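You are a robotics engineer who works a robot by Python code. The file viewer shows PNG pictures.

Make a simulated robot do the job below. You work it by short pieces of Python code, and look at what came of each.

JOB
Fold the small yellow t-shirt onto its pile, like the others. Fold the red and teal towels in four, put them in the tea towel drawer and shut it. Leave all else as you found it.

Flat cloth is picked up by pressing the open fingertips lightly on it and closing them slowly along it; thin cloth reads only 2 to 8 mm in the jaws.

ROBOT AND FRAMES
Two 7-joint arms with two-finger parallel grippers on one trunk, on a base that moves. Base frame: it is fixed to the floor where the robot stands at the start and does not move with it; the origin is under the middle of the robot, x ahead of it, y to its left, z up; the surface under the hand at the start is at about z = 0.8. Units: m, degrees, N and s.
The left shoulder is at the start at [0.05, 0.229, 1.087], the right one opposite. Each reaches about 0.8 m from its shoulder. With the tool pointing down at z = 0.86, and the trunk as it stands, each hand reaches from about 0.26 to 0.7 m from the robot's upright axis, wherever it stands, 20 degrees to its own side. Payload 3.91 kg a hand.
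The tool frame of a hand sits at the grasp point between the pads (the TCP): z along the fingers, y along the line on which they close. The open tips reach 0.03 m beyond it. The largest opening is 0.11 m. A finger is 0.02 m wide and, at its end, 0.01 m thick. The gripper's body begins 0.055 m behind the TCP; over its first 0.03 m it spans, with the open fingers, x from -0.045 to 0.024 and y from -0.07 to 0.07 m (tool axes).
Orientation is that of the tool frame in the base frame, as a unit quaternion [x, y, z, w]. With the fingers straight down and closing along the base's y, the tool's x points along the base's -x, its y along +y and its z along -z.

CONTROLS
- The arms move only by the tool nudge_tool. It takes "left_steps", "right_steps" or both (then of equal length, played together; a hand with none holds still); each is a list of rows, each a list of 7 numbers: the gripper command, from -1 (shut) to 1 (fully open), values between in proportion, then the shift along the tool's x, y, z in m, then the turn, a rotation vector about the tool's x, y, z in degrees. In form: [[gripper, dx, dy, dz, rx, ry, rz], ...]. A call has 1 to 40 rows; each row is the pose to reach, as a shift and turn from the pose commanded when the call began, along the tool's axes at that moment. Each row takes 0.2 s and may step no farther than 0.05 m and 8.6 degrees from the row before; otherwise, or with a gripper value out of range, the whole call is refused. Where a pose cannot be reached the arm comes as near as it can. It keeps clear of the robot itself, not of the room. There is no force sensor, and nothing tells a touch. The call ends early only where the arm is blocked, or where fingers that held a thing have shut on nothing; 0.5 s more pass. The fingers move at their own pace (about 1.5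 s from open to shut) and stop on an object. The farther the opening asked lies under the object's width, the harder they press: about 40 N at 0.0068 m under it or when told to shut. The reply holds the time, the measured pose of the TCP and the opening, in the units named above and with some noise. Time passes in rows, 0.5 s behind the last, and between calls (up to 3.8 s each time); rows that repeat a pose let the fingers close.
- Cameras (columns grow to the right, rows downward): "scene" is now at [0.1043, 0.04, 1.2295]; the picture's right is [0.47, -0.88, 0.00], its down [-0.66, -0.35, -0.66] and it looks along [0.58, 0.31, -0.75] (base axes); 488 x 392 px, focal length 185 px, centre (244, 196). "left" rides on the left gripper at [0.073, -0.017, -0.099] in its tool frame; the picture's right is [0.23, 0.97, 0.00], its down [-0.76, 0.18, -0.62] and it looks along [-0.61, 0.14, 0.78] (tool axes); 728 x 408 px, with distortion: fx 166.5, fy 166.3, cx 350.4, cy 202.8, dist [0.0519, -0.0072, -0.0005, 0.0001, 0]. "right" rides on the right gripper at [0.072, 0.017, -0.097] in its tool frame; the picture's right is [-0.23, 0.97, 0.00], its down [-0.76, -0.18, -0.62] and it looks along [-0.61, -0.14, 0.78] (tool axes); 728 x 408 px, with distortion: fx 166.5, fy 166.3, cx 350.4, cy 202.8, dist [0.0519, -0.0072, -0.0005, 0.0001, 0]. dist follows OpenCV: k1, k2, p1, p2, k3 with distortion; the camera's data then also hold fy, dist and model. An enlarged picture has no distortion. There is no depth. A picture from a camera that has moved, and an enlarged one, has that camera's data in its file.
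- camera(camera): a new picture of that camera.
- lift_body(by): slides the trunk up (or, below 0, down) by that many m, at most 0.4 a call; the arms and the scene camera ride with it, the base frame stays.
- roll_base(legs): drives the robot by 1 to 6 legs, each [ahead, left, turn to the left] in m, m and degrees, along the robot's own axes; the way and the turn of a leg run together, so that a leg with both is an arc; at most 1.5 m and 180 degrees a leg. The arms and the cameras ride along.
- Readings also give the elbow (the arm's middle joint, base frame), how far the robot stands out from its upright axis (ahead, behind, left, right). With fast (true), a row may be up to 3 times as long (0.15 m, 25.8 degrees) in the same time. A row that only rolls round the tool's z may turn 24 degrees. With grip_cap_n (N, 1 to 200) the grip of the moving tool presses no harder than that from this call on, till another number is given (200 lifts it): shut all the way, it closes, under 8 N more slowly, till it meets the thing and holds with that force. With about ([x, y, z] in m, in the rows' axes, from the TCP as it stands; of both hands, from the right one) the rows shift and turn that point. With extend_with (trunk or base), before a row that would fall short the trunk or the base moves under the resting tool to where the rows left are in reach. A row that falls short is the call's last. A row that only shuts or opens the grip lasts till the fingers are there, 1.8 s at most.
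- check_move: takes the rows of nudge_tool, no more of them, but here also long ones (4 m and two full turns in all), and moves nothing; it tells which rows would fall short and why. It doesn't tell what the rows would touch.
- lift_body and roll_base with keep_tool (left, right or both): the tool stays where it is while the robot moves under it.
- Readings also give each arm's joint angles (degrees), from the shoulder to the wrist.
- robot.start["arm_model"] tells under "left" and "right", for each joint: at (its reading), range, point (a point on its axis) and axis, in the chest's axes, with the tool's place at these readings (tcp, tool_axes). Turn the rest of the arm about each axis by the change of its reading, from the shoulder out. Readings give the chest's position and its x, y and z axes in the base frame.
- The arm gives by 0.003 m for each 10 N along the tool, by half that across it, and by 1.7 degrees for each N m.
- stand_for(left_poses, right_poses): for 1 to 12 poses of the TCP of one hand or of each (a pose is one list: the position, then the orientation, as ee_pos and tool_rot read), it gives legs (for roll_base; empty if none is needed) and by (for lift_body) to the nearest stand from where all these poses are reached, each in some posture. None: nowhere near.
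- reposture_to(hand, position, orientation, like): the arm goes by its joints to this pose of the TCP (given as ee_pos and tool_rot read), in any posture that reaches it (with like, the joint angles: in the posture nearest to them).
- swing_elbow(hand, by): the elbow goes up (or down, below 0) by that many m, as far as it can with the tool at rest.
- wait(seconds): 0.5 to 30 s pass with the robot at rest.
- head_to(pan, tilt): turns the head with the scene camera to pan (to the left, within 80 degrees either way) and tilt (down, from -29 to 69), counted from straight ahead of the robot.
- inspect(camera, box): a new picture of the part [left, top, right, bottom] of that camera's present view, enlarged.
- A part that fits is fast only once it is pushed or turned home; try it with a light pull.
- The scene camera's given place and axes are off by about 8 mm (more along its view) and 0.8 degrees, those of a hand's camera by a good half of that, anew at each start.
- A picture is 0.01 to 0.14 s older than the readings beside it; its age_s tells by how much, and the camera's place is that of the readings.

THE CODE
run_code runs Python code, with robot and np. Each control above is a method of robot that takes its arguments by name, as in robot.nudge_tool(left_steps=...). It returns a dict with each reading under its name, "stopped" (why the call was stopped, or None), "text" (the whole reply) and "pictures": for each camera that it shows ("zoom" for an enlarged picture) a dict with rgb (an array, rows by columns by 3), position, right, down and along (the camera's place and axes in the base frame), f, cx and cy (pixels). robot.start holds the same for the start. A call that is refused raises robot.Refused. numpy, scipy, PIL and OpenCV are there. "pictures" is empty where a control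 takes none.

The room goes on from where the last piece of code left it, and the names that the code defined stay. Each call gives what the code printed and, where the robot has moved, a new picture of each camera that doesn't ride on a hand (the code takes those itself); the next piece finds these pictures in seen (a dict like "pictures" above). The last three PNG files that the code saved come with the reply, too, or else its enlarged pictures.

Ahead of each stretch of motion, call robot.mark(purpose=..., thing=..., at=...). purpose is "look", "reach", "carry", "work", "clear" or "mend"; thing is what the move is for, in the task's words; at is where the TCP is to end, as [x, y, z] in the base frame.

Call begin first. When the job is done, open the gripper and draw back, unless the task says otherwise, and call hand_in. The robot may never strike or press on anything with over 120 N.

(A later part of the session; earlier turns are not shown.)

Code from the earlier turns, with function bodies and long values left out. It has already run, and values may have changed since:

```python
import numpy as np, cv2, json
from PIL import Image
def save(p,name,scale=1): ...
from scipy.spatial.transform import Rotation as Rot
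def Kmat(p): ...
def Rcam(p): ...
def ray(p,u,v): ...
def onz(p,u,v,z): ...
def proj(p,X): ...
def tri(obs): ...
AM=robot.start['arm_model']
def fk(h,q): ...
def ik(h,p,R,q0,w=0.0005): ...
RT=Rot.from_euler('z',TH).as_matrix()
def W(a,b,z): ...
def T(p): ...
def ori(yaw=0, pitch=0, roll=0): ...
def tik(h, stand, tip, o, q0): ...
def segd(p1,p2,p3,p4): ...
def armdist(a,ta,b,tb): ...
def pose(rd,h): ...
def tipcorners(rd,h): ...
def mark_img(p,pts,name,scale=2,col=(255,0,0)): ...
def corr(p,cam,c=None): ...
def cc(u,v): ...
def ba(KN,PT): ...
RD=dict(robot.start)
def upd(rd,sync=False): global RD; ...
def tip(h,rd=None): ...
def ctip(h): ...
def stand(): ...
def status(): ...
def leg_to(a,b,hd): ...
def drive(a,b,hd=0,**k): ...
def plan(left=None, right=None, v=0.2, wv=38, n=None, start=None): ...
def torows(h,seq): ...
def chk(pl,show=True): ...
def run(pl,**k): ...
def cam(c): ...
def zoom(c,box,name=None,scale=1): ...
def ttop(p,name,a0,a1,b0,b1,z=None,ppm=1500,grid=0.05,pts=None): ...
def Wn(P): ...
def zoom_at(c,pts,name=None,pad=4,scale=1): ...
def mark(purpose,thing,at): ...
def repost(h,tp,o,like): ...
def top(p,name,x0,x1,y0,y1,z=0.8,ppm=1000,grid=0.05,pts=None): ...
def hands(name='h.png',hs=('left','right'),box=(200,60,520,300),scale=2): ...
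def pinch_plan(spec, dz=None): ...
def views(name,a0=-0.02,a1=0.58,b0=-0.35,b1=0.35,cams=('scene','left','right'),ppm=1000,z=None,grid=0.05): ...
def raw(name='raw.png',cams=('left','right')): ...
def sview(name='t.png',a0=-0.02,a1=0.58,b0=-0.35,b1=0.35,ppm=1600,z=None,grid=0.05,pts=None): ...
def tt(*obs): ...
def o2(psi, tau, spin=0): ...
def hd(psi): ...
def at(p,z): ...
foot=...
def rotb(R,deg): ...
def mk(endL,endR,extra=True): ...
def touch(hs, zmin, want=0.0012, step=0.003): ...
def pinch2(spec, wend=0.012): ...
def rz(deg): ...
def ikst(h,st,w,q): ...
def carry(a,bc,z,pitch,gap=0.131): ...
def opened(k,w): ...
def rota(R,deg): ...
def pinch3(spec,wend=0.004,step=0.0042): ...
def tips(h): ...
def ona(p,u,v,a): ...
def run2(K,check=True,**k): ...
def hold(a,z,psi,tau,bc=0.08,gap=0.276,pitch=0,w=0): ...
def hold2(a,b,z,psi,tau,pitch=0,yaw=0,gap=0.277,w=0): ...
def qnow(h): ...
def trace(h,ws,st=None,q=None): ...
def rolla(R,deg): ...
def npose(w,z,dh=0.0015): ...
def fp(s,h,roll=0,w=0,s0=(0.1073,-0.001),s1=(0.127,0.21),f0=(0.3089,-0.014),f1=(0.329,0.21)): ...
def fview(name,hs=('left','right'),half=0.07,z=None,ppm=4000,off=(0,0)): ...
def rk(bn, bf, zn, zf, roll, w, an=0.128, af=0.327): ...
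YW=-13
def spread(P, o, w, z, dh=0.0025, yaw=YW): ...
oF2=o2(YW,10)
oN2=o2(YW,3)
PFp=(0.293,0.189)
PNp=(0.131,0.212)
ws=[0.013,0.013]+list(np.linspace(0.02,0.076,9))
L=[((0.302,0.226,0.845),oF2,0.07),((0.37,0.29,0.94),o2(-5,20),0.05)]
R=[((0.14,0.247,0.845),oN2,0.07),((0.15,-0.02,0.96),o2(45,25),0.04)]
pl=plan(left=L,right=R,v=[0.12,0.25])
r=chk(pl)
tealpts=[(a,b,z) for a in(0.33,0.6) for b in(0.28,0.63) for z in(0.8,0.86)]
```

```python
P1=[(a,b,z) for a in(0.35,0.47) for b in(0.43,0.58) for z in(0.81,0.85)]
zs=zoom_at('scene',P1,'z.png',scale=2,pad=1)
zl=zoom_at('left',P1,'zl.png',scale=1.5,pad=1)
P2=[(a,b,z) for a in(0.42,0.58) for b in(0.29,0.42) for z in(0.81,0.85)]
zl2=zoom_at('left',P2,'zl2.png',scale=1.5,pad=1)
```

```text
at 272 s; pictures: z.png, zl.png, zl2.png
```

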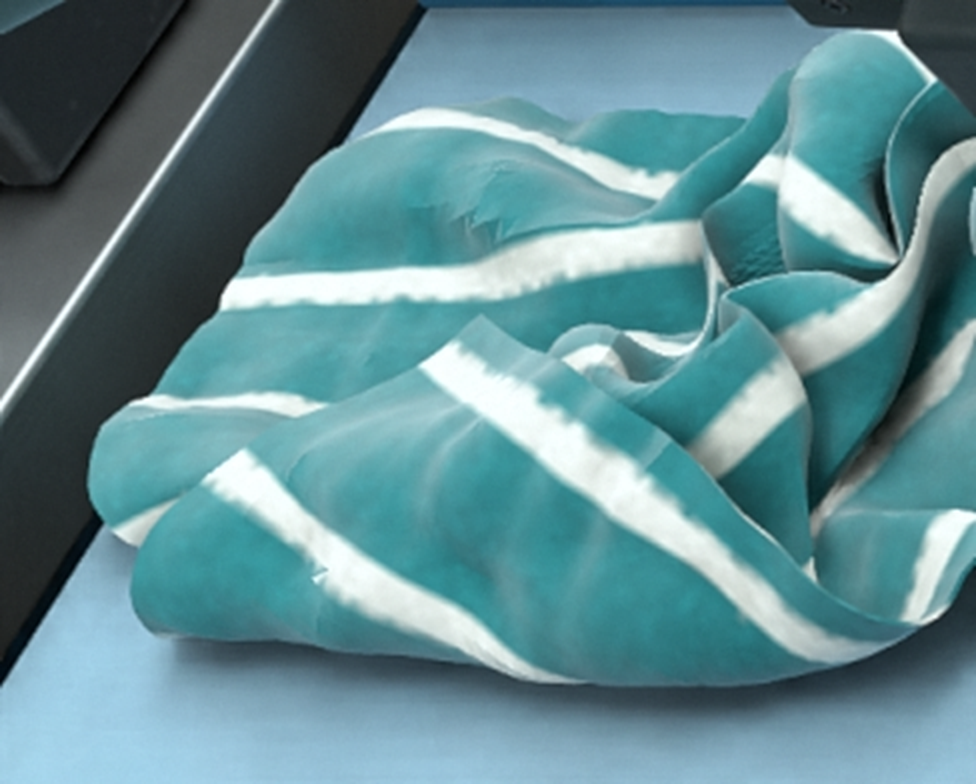

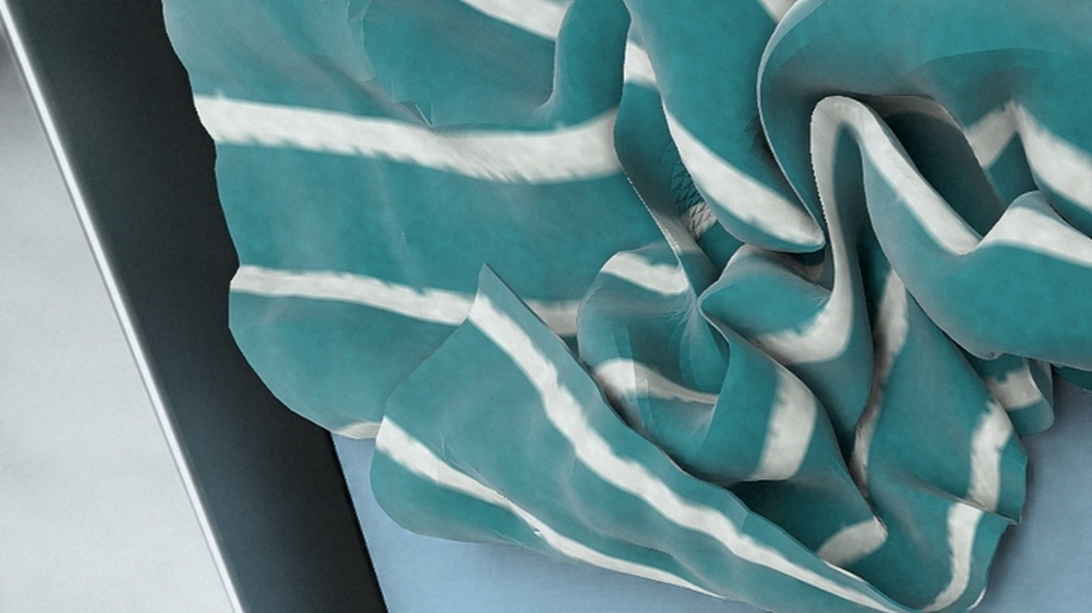

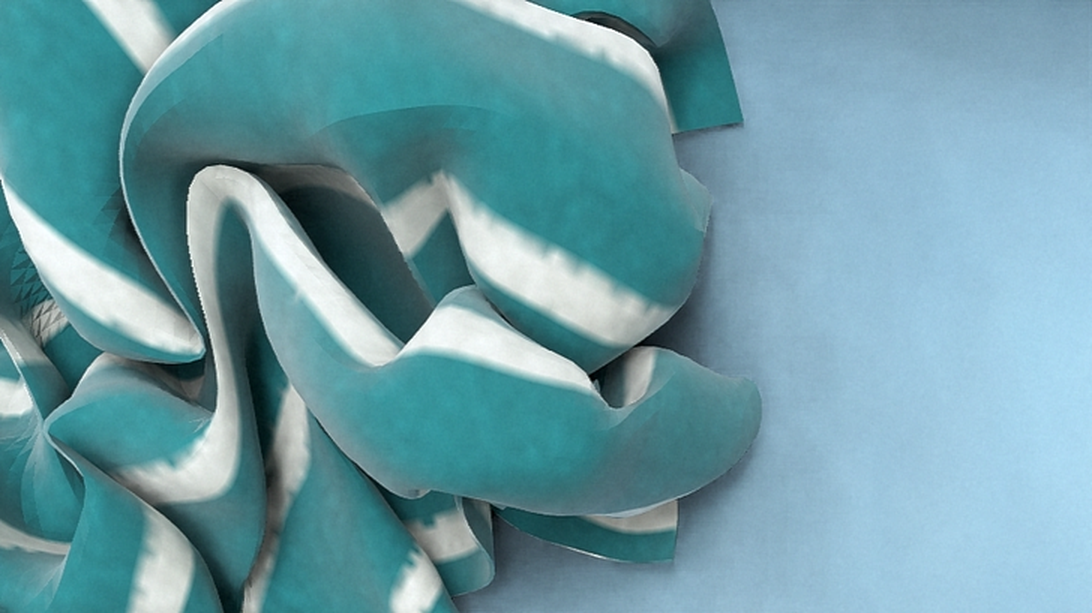

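```python
def tr(s,l,ks=2,kl=1.5): return tt((zs,s[0]/ks,s[1]/ks),(zl,l[0]/kl,l[1]/kl))
for n,s,l in[('C',(483,316),(485,263)),('S1a',(457,340),(479,292)),('S1b',(420,368),(468,317)),('S2a',(245,448),(386,417)),('S2b',(203,483),(377,445)),('E',(668,438),(748,512)),('speck',(320,575),(536,530)),('nbr',(722,298),(700,303))]:
    print(n,tr(s,l))
```

```text
C (array([0.4315, 0.5262, 0.8365]), [0.004, 0.004])
S1a (array([0.4238, 0.5294, 0.8365]), [0.0041, 0.0041])
S1b (array([0.4171, 0.5363, 0.834 ]), [0.0041, 0.0041])
S2a (array([0.3866, 0.5599, 0.8399]), [0.0036, 0.0036])
S2b (array([0.3783, 0.5667, 0.8376]), [0.0037, 0.0037])
E (array([0.374 , 0.4537, 0.8558]), [0.0032, 0.0032])
speck (array([0.3575, 0.5358, 0.8301]), [0.0038, 0.0038])
nbr (array([0.4292, 0.4663, 0.8438]), [0.0036, 0.0036])
at 272 s; pictures: none, as the robot has not moved
```

```python
P3=[(a,b,z) for a in(0.35,0.48) for b in(0.31,0.46) for z in(0.80,0.85)]
zs3=zoom_at('scene',P3,'z.png',scale=2,pad=1)
zl3=zoom_at('left',P3,'zl.png',scale=1.5,pad=1)
zr3=zoom_at('right',tealpts,'zr.png',scale=1.5,pad=1)
```

```text
at 272 s; pictures: z.png, zl.png, zr.png
```

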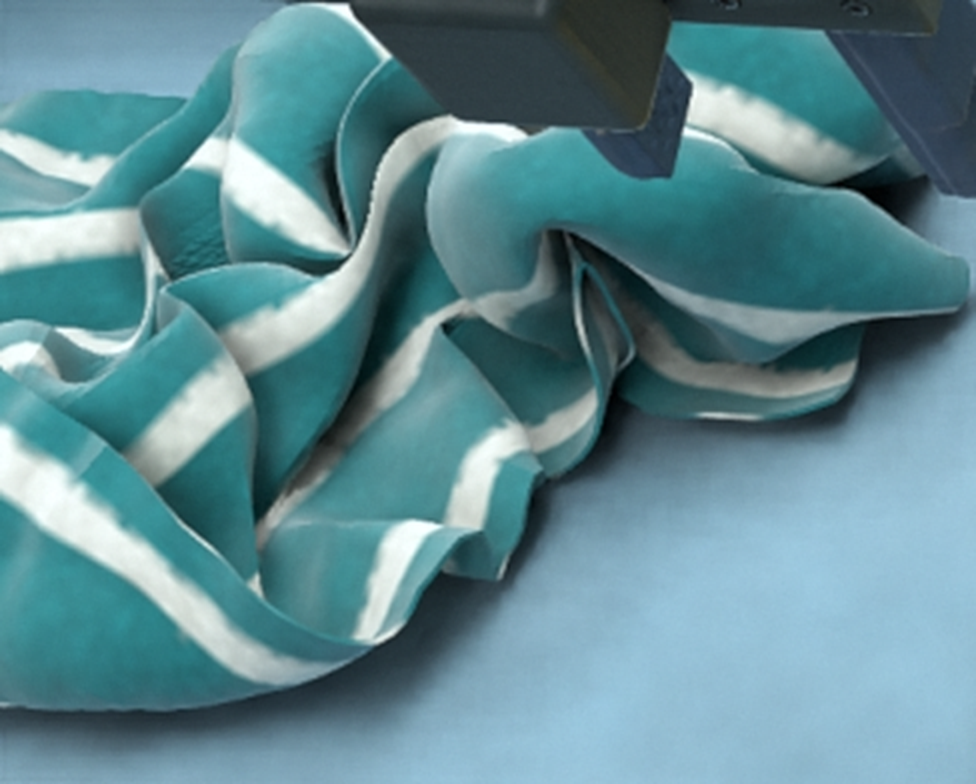

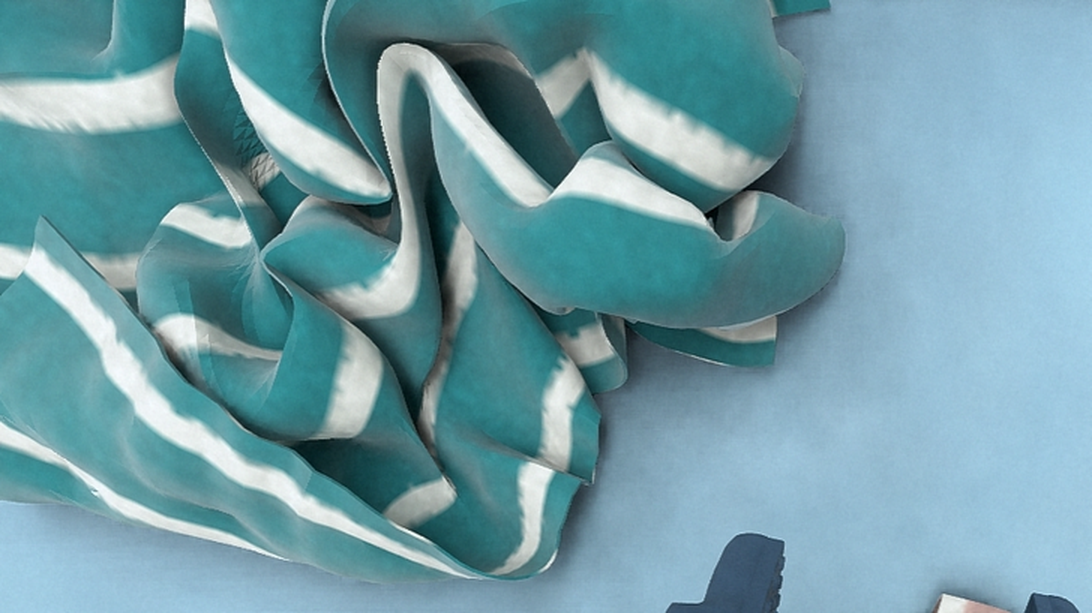

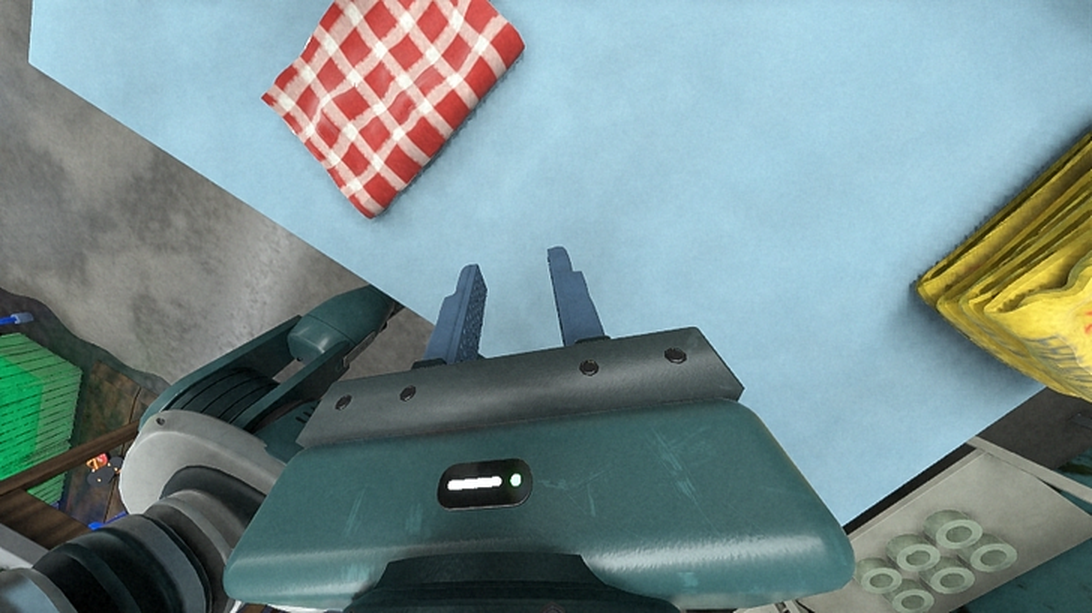

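```python
P4=[(a,b,z) for a in(0.42,0.49) for b in(0.30,0.38) for z in(0.80,0.84)]
zs4=zoom_at('scene',P4,'z.png',scale=2,pad=0)
zl4=zoom_at('left',P4,'zl.png',scale=1.5,pad=0)
print(T(zs4['position']),T(zl4['position']))
```

```text
[-0.08199831  0.07921759  1.35484433] [0.39500729 0.30135312 1.08177997]
at 272 s; pictures: z.png, zl.png
```

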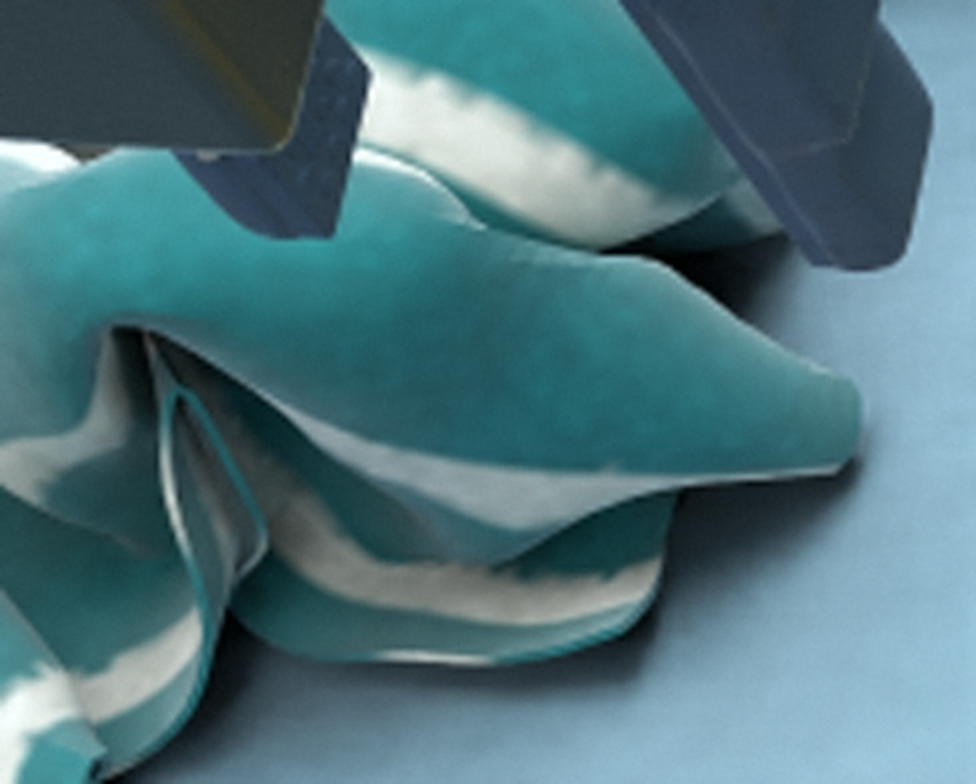

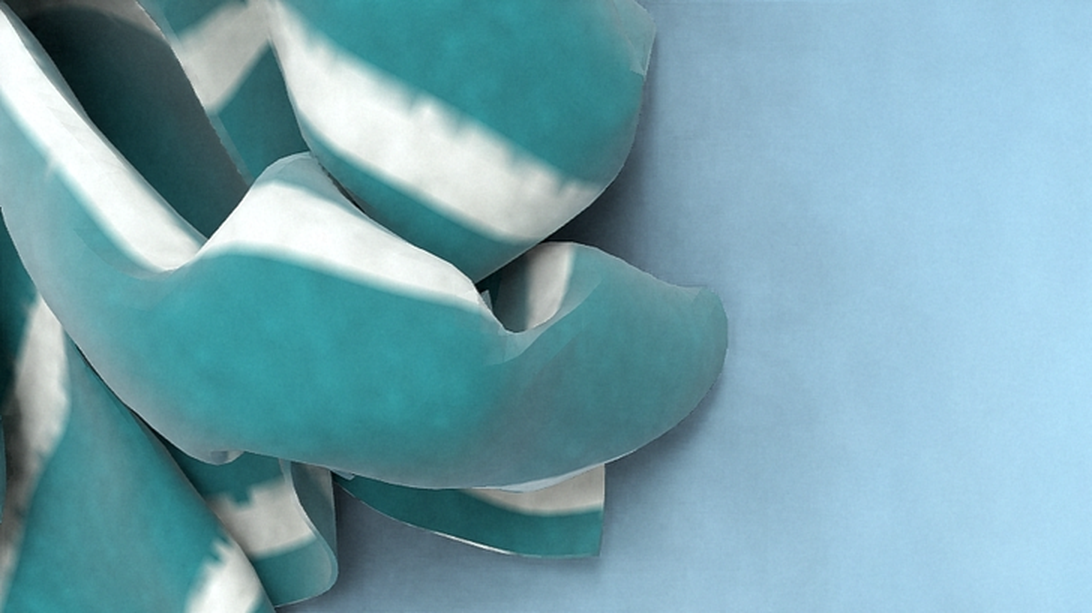

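```python
mark('reach','teal towel, raised corner',(0.41,0.52,0.835))
L=[((0.385,0.485,0.90),o2(55,33),0.045)]
pl=plan(left=L,v=0.2); r=chk(pl)
for psi,tau in[(55,33),(70,35),(80,40),(90,40)]:
    print(psi,tau,trace('left',L+[((0.415,0.526,0.83),o2(psi,tau),0.04)],q=RD['left_joint angles'])[-1])
print(AM['left']['range'])
```

```text
9 rows: every row is in reach
55 33 (array([  62.,   38.,  -77.,   53., -139.,   65.,   83.]), np.float64(3.2111011592704256e-06))
70 35 (array([  62.,   30.,  -73.,   42., -145.,   72.,   93.]), np.float64(2.1586793091287422e-06))
80 40 (array([  64.,   21.,  -75.,   27., -149.,   73.,  100.]), np.float64(6.45800487885448e-06))
90 40 (array([  67.,   11.,  -73.,    8., -148.,   70.,  101.]), np.float64(0.00981564067813404))
[[-66.0, 170.0], [-23.0, 147.0], [-147.0, 147.0], [2.0, 144.0], [-164.0, 164.0], [-115.0, 115.0], [-172.0, 172.0]]
at 272 s; pictures: scene
```

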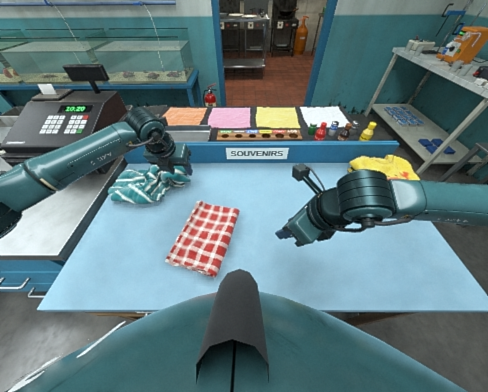

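```python
run(pl); status()
zlb=zoom_at('left',[(a,b,z) for a in(0.35,0.47) for b in(0.44,0.58) for z in(0.81,0.85)],'zl.png',scale=1.5,pad=1)
p=cam('scene'); save(p,'s.png',2)
print(T(zlb['position']))
```

```text
t 274.6 stand [-0.212  0.079 -0.1    1.227]
left tip [0.3855 0.4847 0.8999] cmd [0.385 0.485 0.9  ] rot err 0.1 w 0.0464 q [58.7, 44.1, -65.9, 76.7, -144.6, 83.3, 86.9] elb [0.04 0.51 1.11]
right tip [ 0.1502 -0.0201  0.9595] cmd [ 0.15 -0.02  0.96] rot err 0.3 w 0.0399 q [71.1, 52.7, -86.6, 137.2, -122.8, 71.2, 41.9] elb [ 0.03 -0.38  1.16]
[0.36856448 0.48485546 1.04268554]
at 275 s; pictures: scene, zl.png, s.png
```

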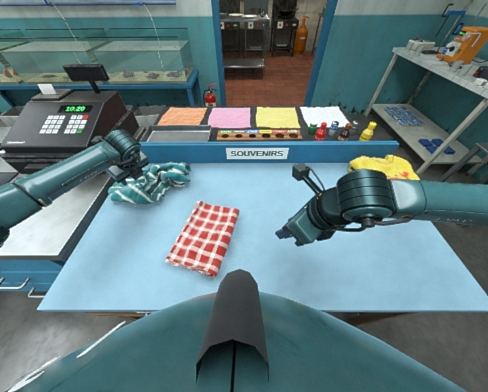

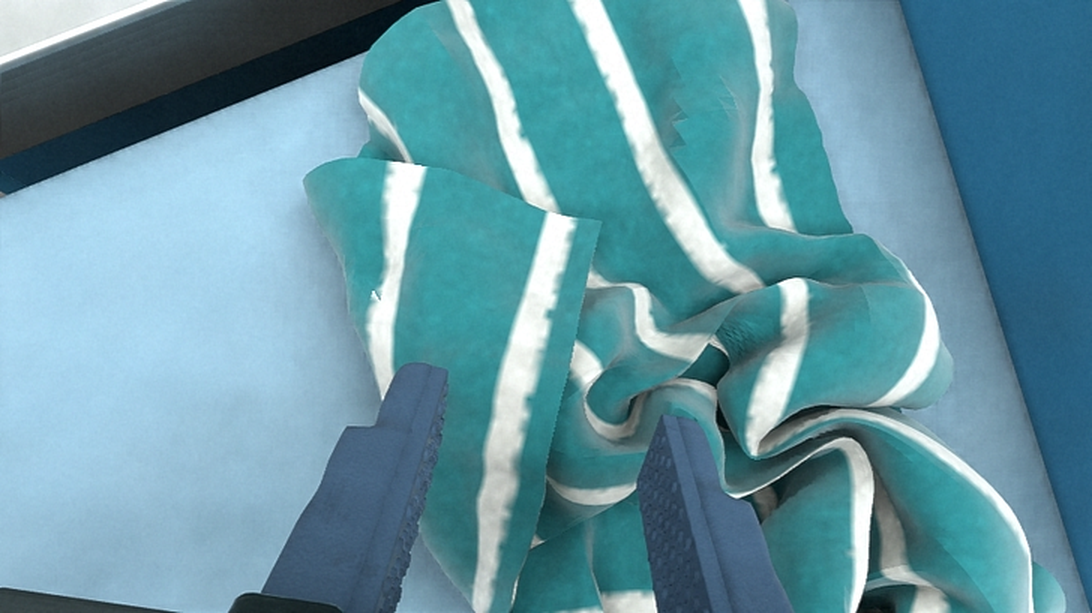

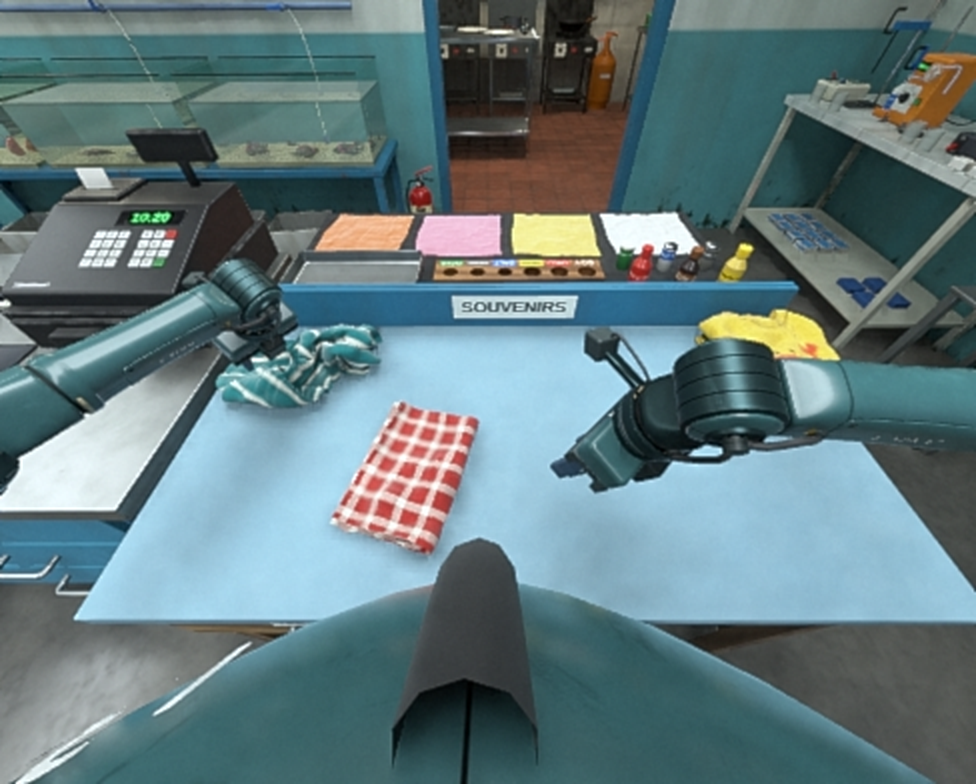

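```python
def tr2(l,b): return tt((zl,l[0]/1.5,l[1]/1.5),(zlb,b[0]/1.5,b[1]/1.5))
for n,l,b in[('C',(485,263),(601,220)),('S1a',(479,292),(578,218)),('S1b',(468,317),(547,211)),('S2a',(386,417),(428,167)),('S2b',(377,445),(388,161)),('speck',(536,530),(377,294)),('S4 end far',(238,266),(470,0))]:
    print(n,tr2(l,b))
# plane sweep between scene and the close view
def warp(p,a0,a1,b0,b1,z,ppm=3000):
    A,B=np.meshgrid(np.arange(a1,a0,-1/ppm),np.arange(b1,b0,-1/ppm),indexing='ij')
    X=np.stack([A,B,np.full_like(A,z)],-1).reshape(-1,3)
    Xw=X@RT.T+W(0,0,0)
    uv=proj(p,Xw).reshape(A.shape+(2,)).astype(np.float32)
    return cv2.remap(np.ascontiguousarray(p['rgb']),uv[...,0],uv[...,1],cv2.INTER_LINEAR)
print(np.allclose(np.array([0.3,0.2,0.9])@RT.T+W(0,0,0),W(0.3,0.2,0.9)))
ims=[]
for z in(0.805,0.815,0.825,0.835):
    A=warp(zs,0.35,0.50,0.46,0.60,z,2000); B=warp(zlb,0.35,0.50,0.46,0.60,z,2000); C=warp(zl,0.35,0.50,0.46,0.60,z,2000)
    ims.append(np.vstack([np.dstack([A[...,0],B[...,0],B[...,0]]),np.dstack([C[...,0],B[...,0],B[...,0]])]))
Image.fromarray(np.hstack(ims)).save('sw.png')
```

```text
C (array([0.4337, 0.5365, 0.8318]), [0.0009, 0.0009])
S1a (array([0.4262, 0.5394, 0.8326]), [0.0014, 0.0014])
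S1b (array([0.4189, 0.5457, 0.8305]), [0.0009, 0.0009])
S2a (array([0.3883, 0.5682, 0.8375]), [0.0014, 0.0014])
S2b (array([0.3789, 0.5752, 0.8351]), [0.0006, 0.0006])
speck (array([0.3582, 0.5431, 0.8282]), [0.0011, 0.0011])
S4 end far (array([0.4249, 0.6181, 0.8177]), [0.001, 0.001])
True
at 275 s; pictures: sw.png
```

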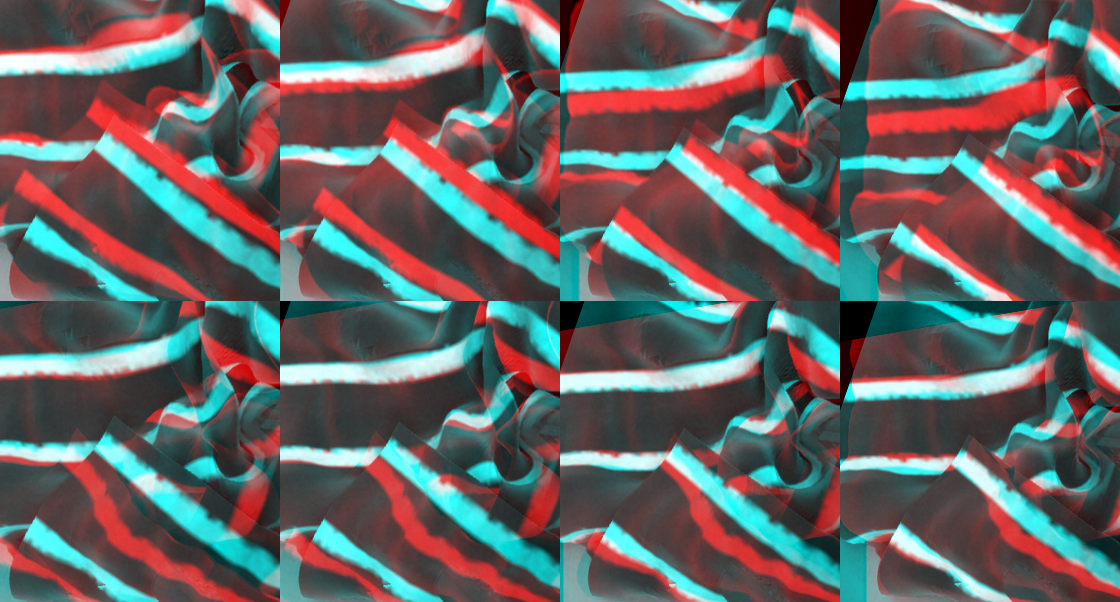

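```python
oC=o2(72,35); dC=np.array([np.cos(np.radians(-18)),np.sin(np.radians(-18)),0])
Ctip=np.array([0.4337,0.5365,0.832]); WC=0.042
pC=np.array([0.4205,0.5435,0.823])
L=[(at(pC,0.865)+np.array([-0.003,-0.008,0]),o2(68,35),WC),(pC,oC,WC)]
pl=plan(left=L,v=[0.15,0.06]); r=chk(pl)
if 'every row' in r['text']: run(pl)
status()
hands('h.png',hs=('left',),box=(270,100,430,220))
zs=zoom_at('scene',P1,'z.png',scale=2,pad=1)
```

```text
7 rows: every row is in reach
t 276.5 stand [-0.212  0.079 -0.1    1.227]
left tip [0.4207 0.5438 0.8228] cmd [0.4205 0.5435 0.823 ] rot err 0.3 w 0.0435 q [62.7, 25.9, -71.9, 31.8, -144.6, 68.1, 89.6] elb [0.1  0.43 1.1 ]
right tip [ 0.1501 -0.0199  0.9595] cmd [ 0.15 -0.02  0.96] rot err 0.2 w 0.0399 q [71.0, 52.7, -86.6, 137.1, -122.9, 71.1, 41.9] elb [ 0.03 -0.38  1.16]
at 276 s; pictures: scene, h.png, z.png
```

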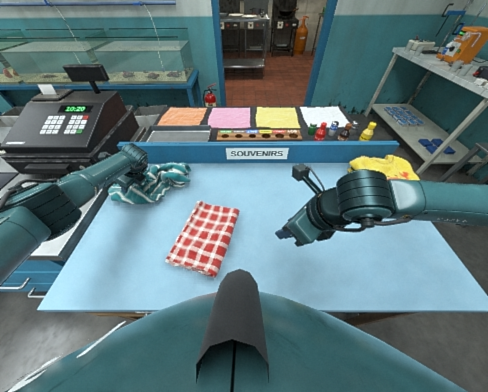

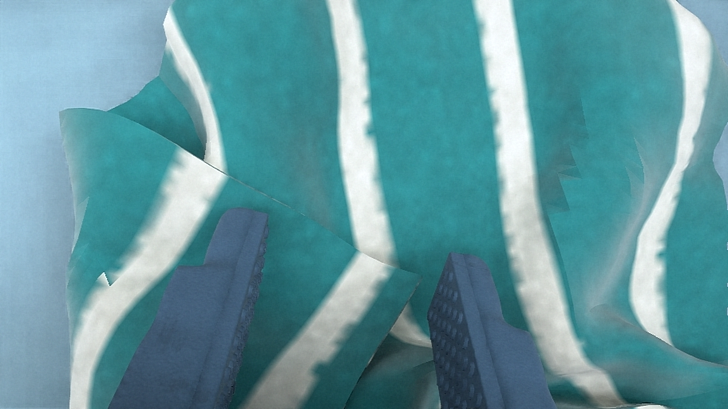

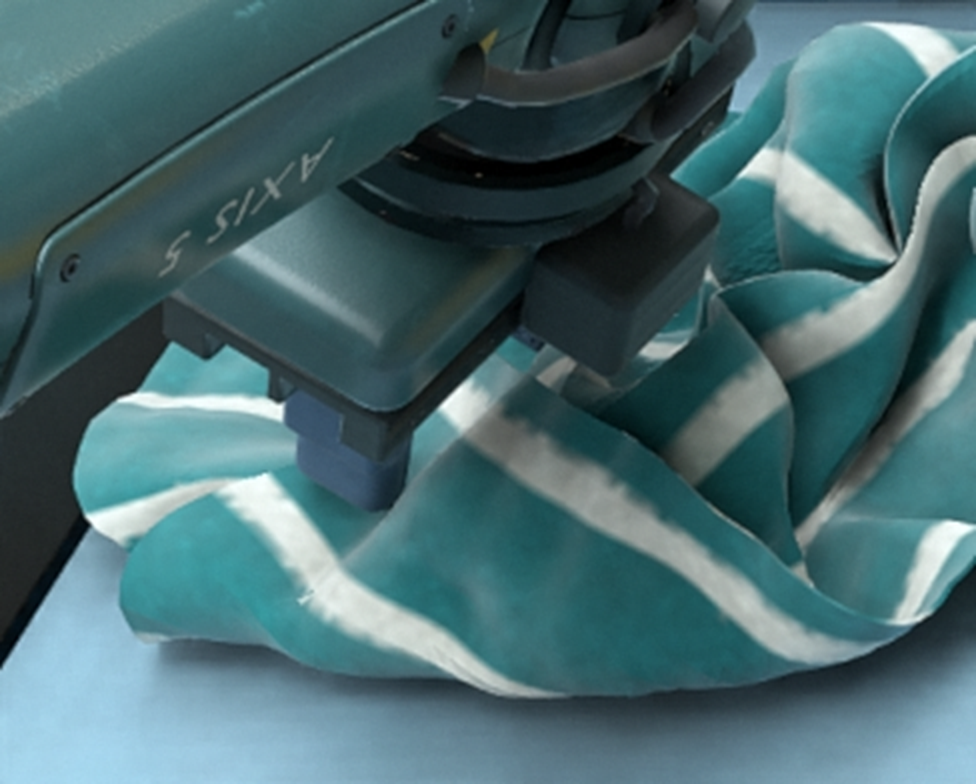

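```python
zh=zoom('left',(270,100,430,220))
print(tt((zs,268/2,476/2),(zh,226,177)),tt((zs,215/2,490/2),(zh,180,148)),tt((zs,440/2,412/2),(zh,358,252)))
for z in(0.815,0.82,0.825,0.83,0.835):
    X=onz(zh,420,274,z); X=np.array(X); 
    print(z,X.round(4), np.round(proj(zs,Wn([X]))*2))
print(foot('left',0.82).round(3))
```

```text
(array([0.3938, 0.5653, 0.8193]), [0.0025, 0.0025]) (array([0.385 , 0.5711, 0.8247]), [0.003, 0.003]) (array([0.4256, 0.5451, 0.8054]), [0.0024, 0.0024])
0.815 [0.7358 0.8424 0.815 ] [[-163. -372.]]
0.82 [0.7347 0.8422 0.82  ] [[-175. -385.]]
0.825 [0.7335 0.8419 0.825 ] [[-187. -398.]]
0.83 [0.7324 0.8417 0.83  ] [[-199. -410.]]
0.835 [0.7313 0.8415 0.835 ] [[-211. -423.]]
[[0.444 0.545 0.82 ]
 [0.439 0.529 0.82 ]
 [0.448 0.526 0.82 ]
 [0.453 0.542 0.82 ]
 [0.403 0.558 0.82 ]
 [0.397 0.543 0.82 ]
 [0.388 0.546 0.82 ]
 [0.393 0.561 0.82 ]]
at 276 s; pictures: 592_zoom.png
```

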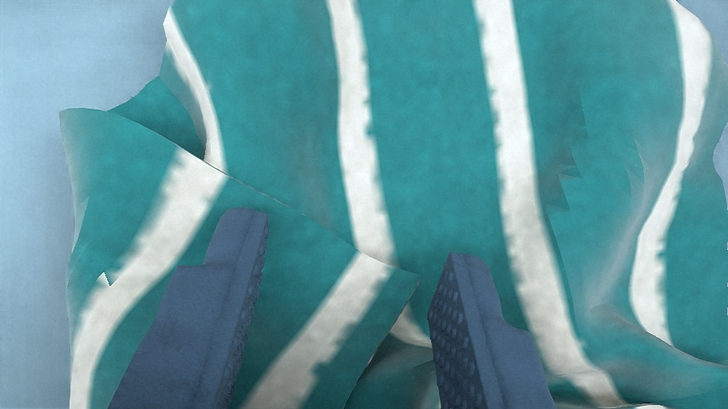

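```python
def tiltC(deg):
    ax=RT@np.array([np.cos(np.radians(72)),np.sin(np.radians(72)),0])
    return Rot.from_rotvec(ax*np.radians(deg)).as_matrix()@oC
print((RT.T@tiltC(4))[:,1].round(3),(RT.T@oC)[:,1].round(3))
Pn=pC-dC*WC/2
def cpose(w,t=4,dz=-0.001):
    R=tiltC(t); y=(RT.T@R)[:,1]; y=y*np.sign(y@dC)
    return (Pn+np.array([0,0,dz])+y*w/2,R,w)
print(cpose(0.042)[0],cpose(0.026)[0])
L=[cpose(0.042),cpose(0.034),cpose(0.026)]
pl=plan(left=L,n=[1,2,2]); r=chk(pl)
```

```text
[ 0.949 -0.308 -0.07 ] [ 0.951 -0.309 -0.   ]
[0.42045135 0.54351581 0.82053511] [0.41286143 0.54598192 0.82109317]
5 rows: every row is in reach
at 276 s; pictures: scene
```

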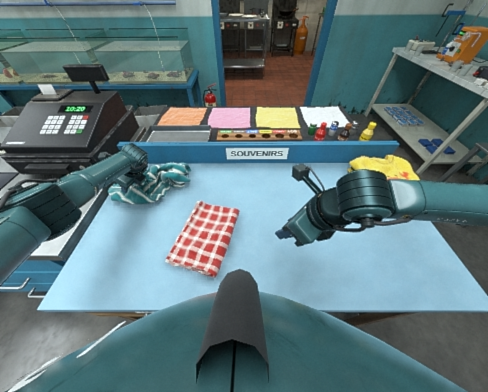

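```python
run(pl); status()
hands('h.png',hs=('left',),box=(270,100,430,220))
```

```text
t 277.9 stand [-0.212  0.079 -0.1    1.227]
left tip [0.4129 0.5462 0.8212] cmd [0.4129 0.546  0.8211] rot err 0.2 w 0.0248 q [63.2, 24.1, -72.5, 28.5, -144.3, 69.7, 86.8] elb [0.1  0.42 1.1 ]
right tip [ 0.1502 -0.0201  0.9594] cmd [ 0.15 -0.02  0.96] rot err 0.3 w 0.0399 q [71.0, 52.7, -86.6, 137.1, -122.9, 71.1, 41.9] elb [ 0.03 -0.38  1.16]
at 278 s; pictures: scene, h.png
```

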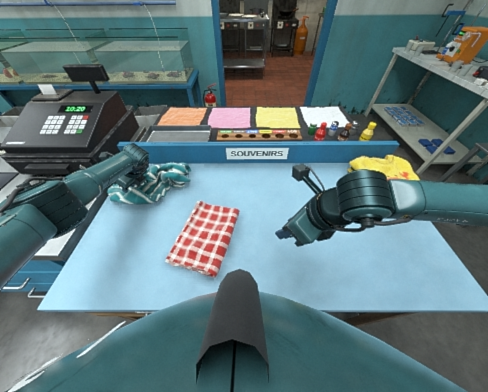

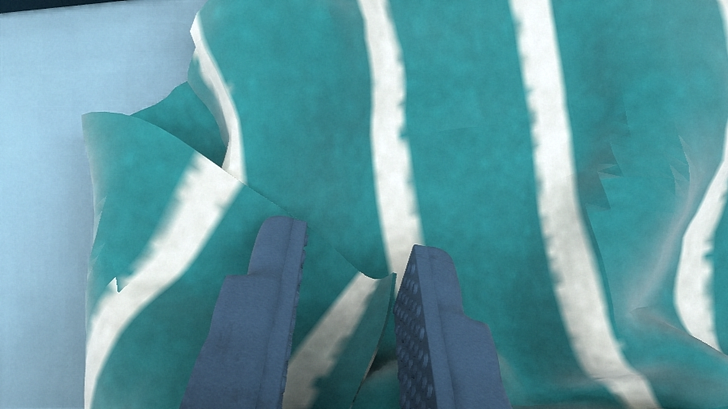

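```python
c0=cpose(0.026)[0]+dC*0.001; Rg=tiltC(4)
L=[(c0,Rg,0.02),(c0,Rg,0.0125),(c0,Rg,0.0),(c0,Rg,0.0)]
run(plan(left=L,n=[1,2,1,2])); status()
hands('h.png',hs=('left',),box=(270,100,430,220))
```

```text
t 280.0 stand [-0.212  0.079 -0.1    1.227]
left tip [0.4139 0.5456 0.8213] cmd [0.4138 0.5457 0.8211] rot err 0.1 w 0.0017 q [63.4, 23.7, -72.5, 27.6, -144.3, 69.5, 86.6] elb [0.1  0.42 1.1 ]
right tip [ 0.1503 -0.0202  0.9593] cmd [ 0.15 -0.02  0.96] rot err 0.3 w 0.0399 q [71.0, 52.7, -86.6, 137.1, -122.9, 71.1, 41.9] elb [ 0.03 -0.38  1.16]
at 280 s; pictures: scene, h.png
```

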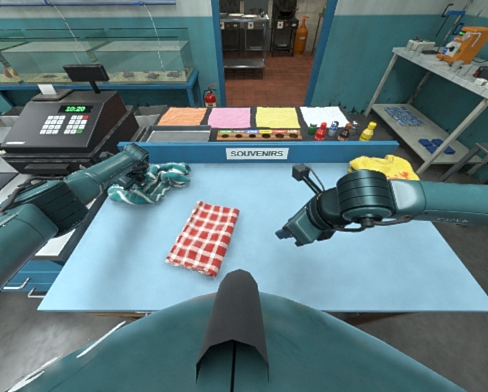

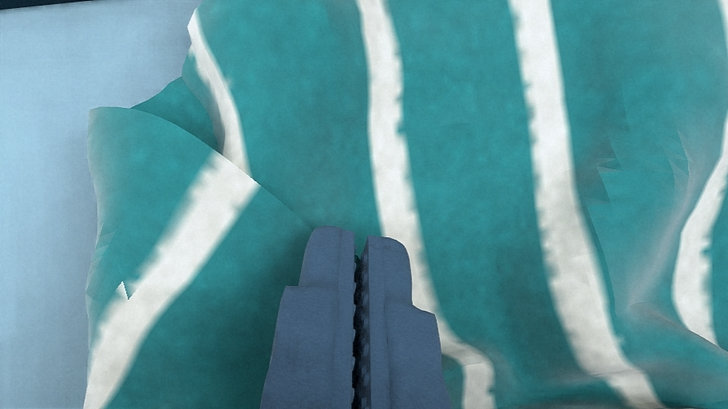

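```python
L=[((0.41,0.54,0.90),o2(68,37),0),((0.40,0.51,1.08),o2(45,50),0),((0.38,0.47,1.27),o2(10,65),0),((0.34,0.42,1.42),o2(-25,75),0)]
L2=[((0.27,0.2,1.42),o2(-55,75),0),((0.22,0.02,1.41),o2(-70,75),0)]
for q,e in trace('left',L+L2,q=RD['left_joint angles']): print(q,round(e,4))
pl=plan(left=L+L2,v=0.22); r=chk(pl)
```

```text
[  65.   39.  -71.   58. -145.   80.   91.] 0.0
[  72.   54.  -66.   93. -149.   89.   77.] 0.0
[  79.   68.  -51.  108. -131.   72.   45.] 0.0
[ 86.  64. -32.  94. -93.  69.   3.] 0.0
[ 96.  53. -46. 105. -77.  60.   6.] 0.0
[103.  33. -59. 106. -82.  49.  14.] 0.0
28 rows: every row is in reach
at 280 s; pictures: scene
```

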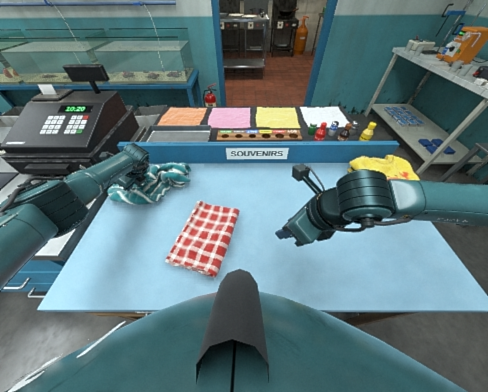

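```python
mark('carry','teal towel, lift by its corner',(0.34,0.42,1.42))
run(plan(left=L,v=[0.12,0.22,0.22,0.2])); status()
p=cam('scene'); save(p,'s.png',2)
raw(cams=('left',))
```

```text
t 284.4 stand [-0.212  0.079 -0.1    1.227]
left tip [0.3398 0.4192 1.4205] cmd [0.34 0.42 1.42] rot err 0.2 w 0.0017 q [96.8, 68.8, -48.5, 94.4, -87.1, 62.4, 4.1] elb [-0.04  0.59  1.25]
right tip [ 0.1503 -0.0202  0.9592] cmd [ 0.15 -0.02  0.96] rot err 0.2 w 0.0399 q [71.1, 52.7, -86.6, 137.1, -122.9, 71.1, 41.9] elb [ 0.03 -0.38  1.16]
at 285 s; pictures: scene, s.png, raw.png
```

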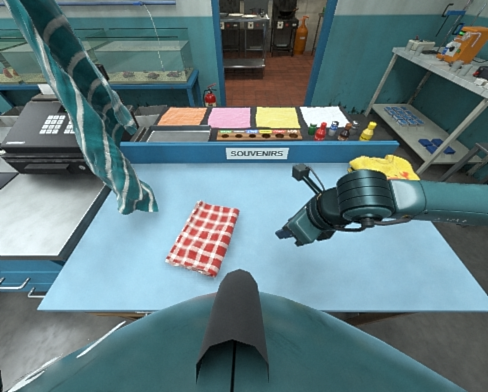

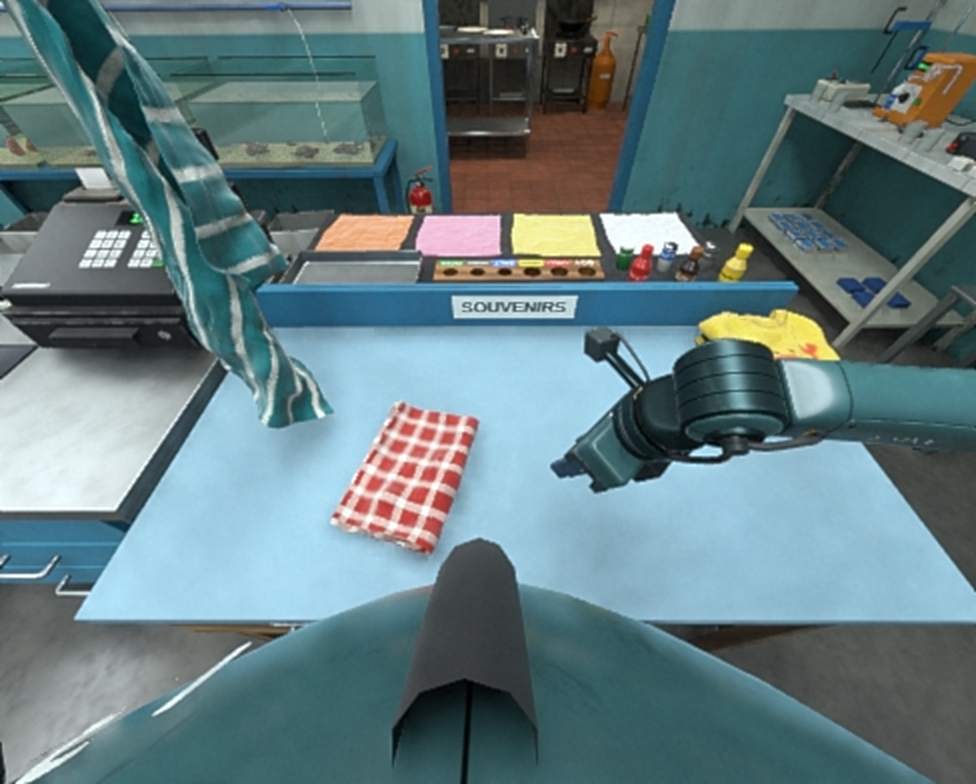

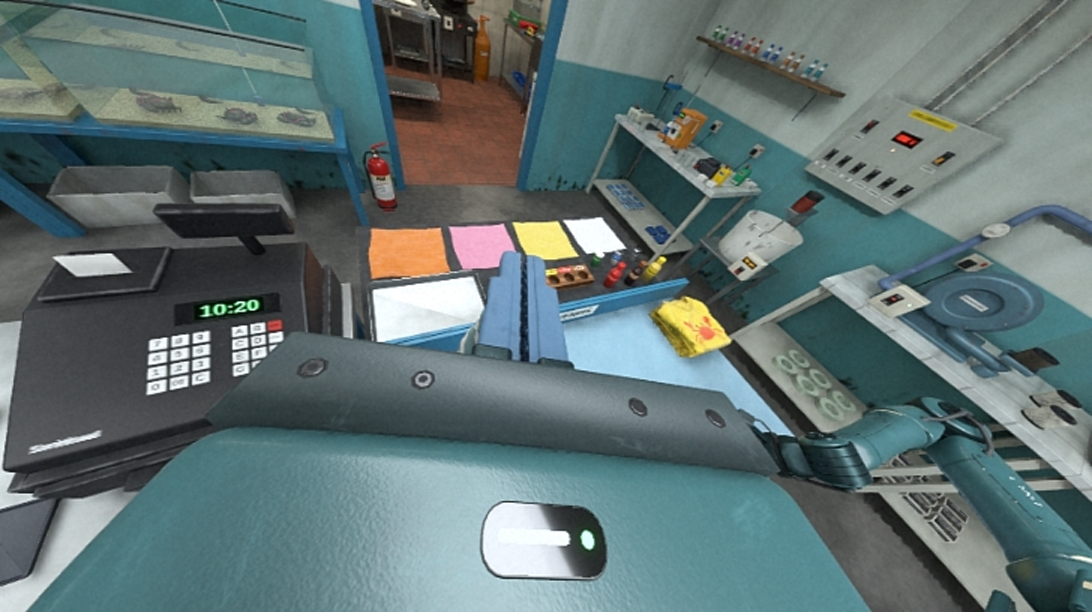

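```python
p=cam('scene')
for n,u,v in[('tail l',137,213),('tail r',166,206),('corner',142,133)]:
    for a in(0.28,0.32,0.36): print(n,a,np.round(ona(p,u,v,a),3))
zoom('scene',(0,0,200,230),'z.png',2)
```

```text
tail l 0.28 [0.28  0.444 0.838]
tail l 0.32 [0.32  0.484 0.781]
tail l 0.36 [0.36  0.525 0.723]
tail r 0.28 [0.28  0.333 0.877]
tail r 0.32 [0.32  0.361 0.825]
tail r 0.36 [0.36  0.389 0.772]
corner 0.28 [0.28  0.3   1.138]
corner 0.32 [0.32  0.325 1.114]
corner 0.36 [0.36  0.349 1.09 ]
at 289 s; pictures: z.png
```

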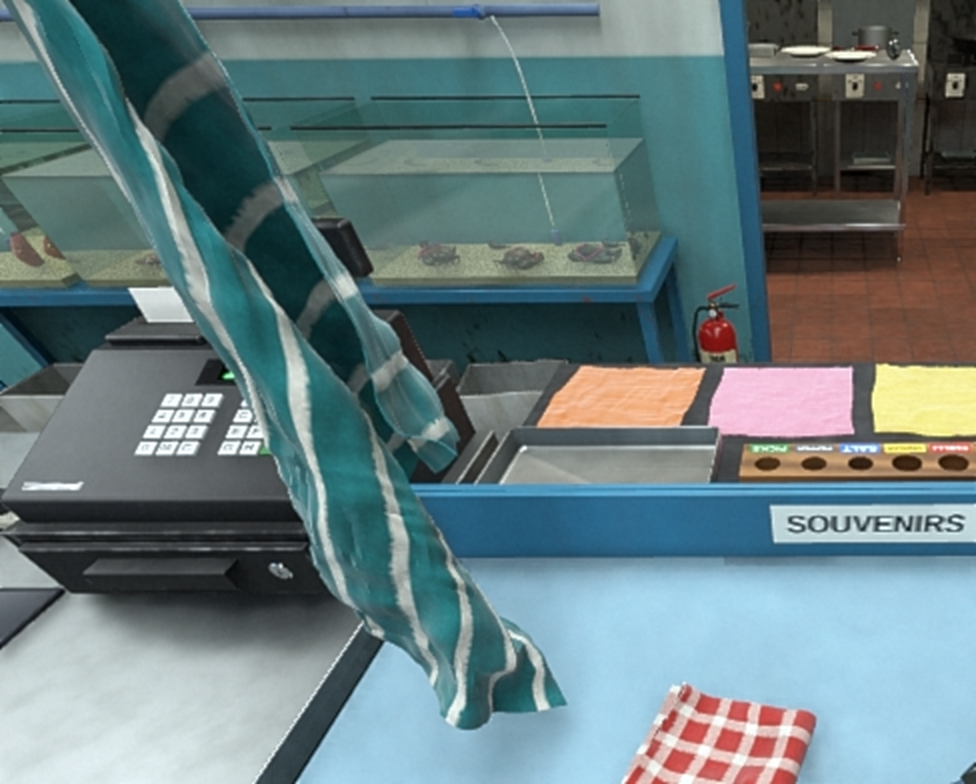

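```python
mark('carry','teal towel, to the middle',(0.145,-0.06,1.45))
L=[((0.32,0.34,1.455),o2(-32,77),0),((0.26,0.12,1.455),o2(-45,77),0)]
R=[((0.17,-0.07,1.03),o2(55,50),0.037),((0.19,-0.11,1.11),o2(68,80),0.035)]
for h,k in(('left',L),('right',R)):
    for q,e in trace(h,k,q=RD[h+'_joint angles']): print(h,q,round(e,4))
pl=plan(left=L,right=R,v=0.17); r=chk(pl)
if 'every row' in r['text'] and run(pl):
    drive(-0.326,-0.10,0)
status()
p=cam('scene'); save(p,'s.png',2)
raw(cams=('right',))
```

```text
left [102.  62. -49.  97. -87.  64.  10.] 0.0
left [111.  43. -58. 109. -98.  60.  35.] 0.0
right [  71.   81.  -84.  140. -107.   34.    7.] 0.0
right [ 69.  90. -85. 123.  -7.  33. -99.] 0.0
11 rows: every row is in reach
t 294.1 stand [-0.321 -0.099  0.6    1.228]
left tip [ 0.1483 -0.055   1.455 ] cmd [ 0.1483 -0.055   1.455 ] rot err 0.0 w 0.0017 q [107.5, 40.6, -53.9, 108.7, -100.0, 62.6, 34.7] elb [-0.05  0.32  1.31]
right tip [ 0.0803 -0.2851  1.1089] cmd [ 0.0803 -0.2851  1.1089] rot err 0.0 w 0.037 q [65.4, 90.3, -82.0, 123.3, -6.6, 33.5, -99.6] elb [-0.25 -0.64  1.22]
at 295 s; pictures: scene, s.png, raw.png
```

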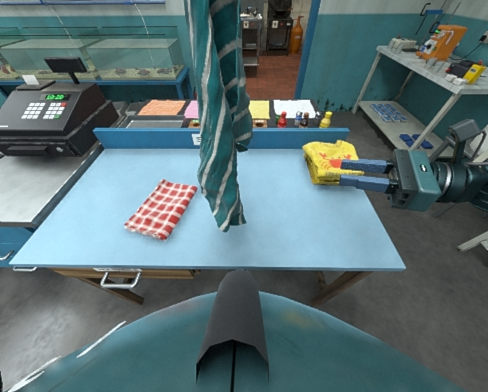

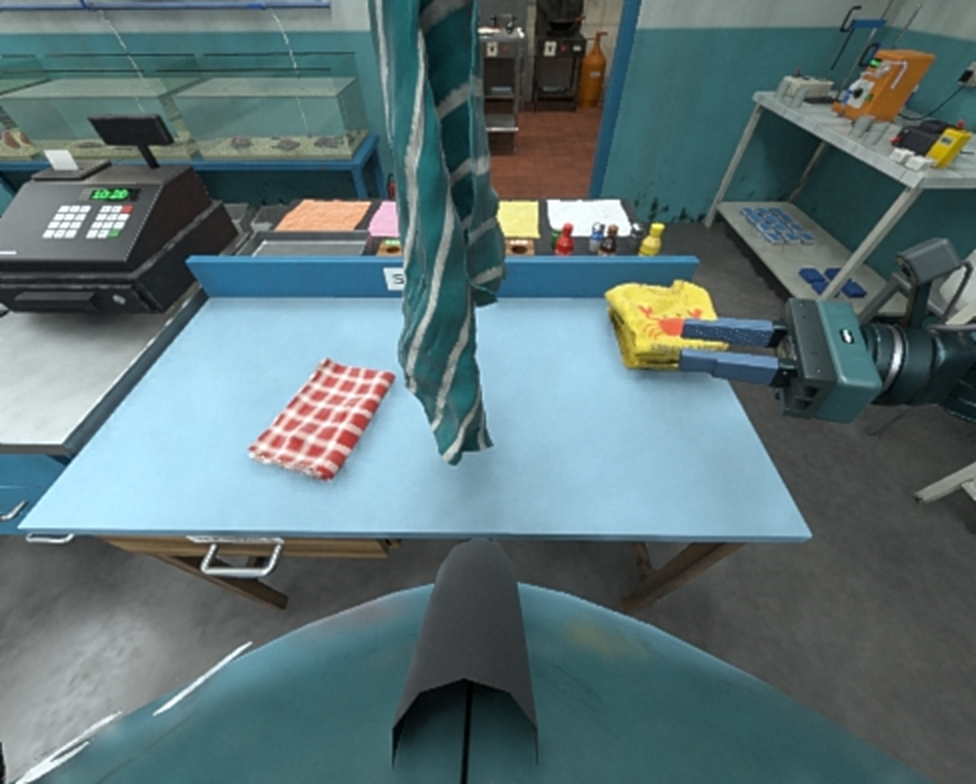

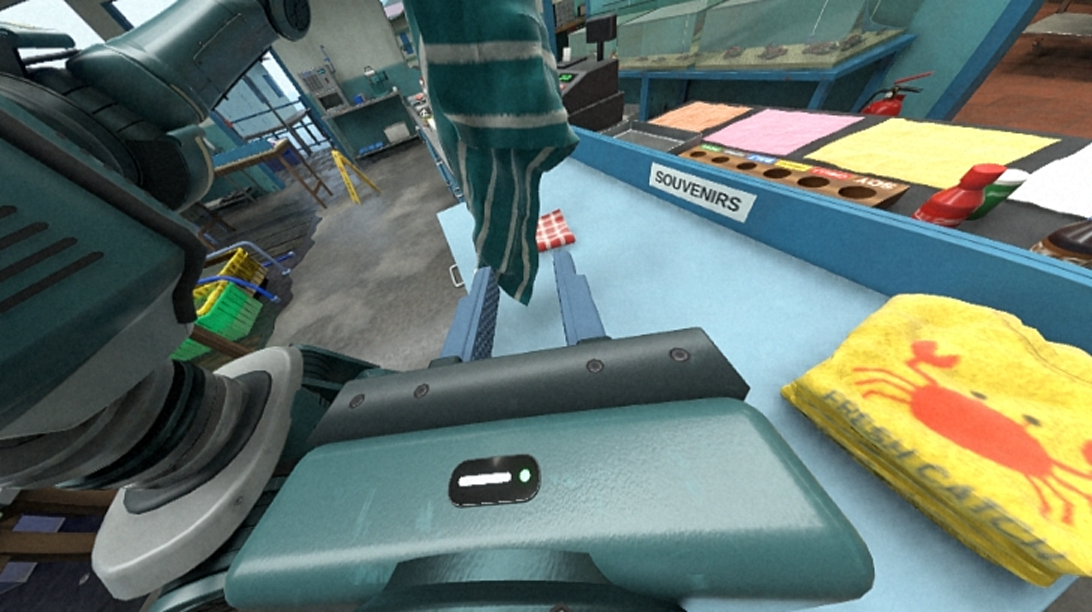

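```python
zs=zoom('scene',(215,100,275,160),'z.png',2)
zr=zoom('right',(270,20,410,130),'zr.png',1.5)
print(T(zs['position']),T(zr['position']))
```

```text
[-0.19397506 -0.09897073  1.35564417] [ 0.05672518 -0.40310791  1.21007031]
at 296 s; pictures: z.png, zr.png
```

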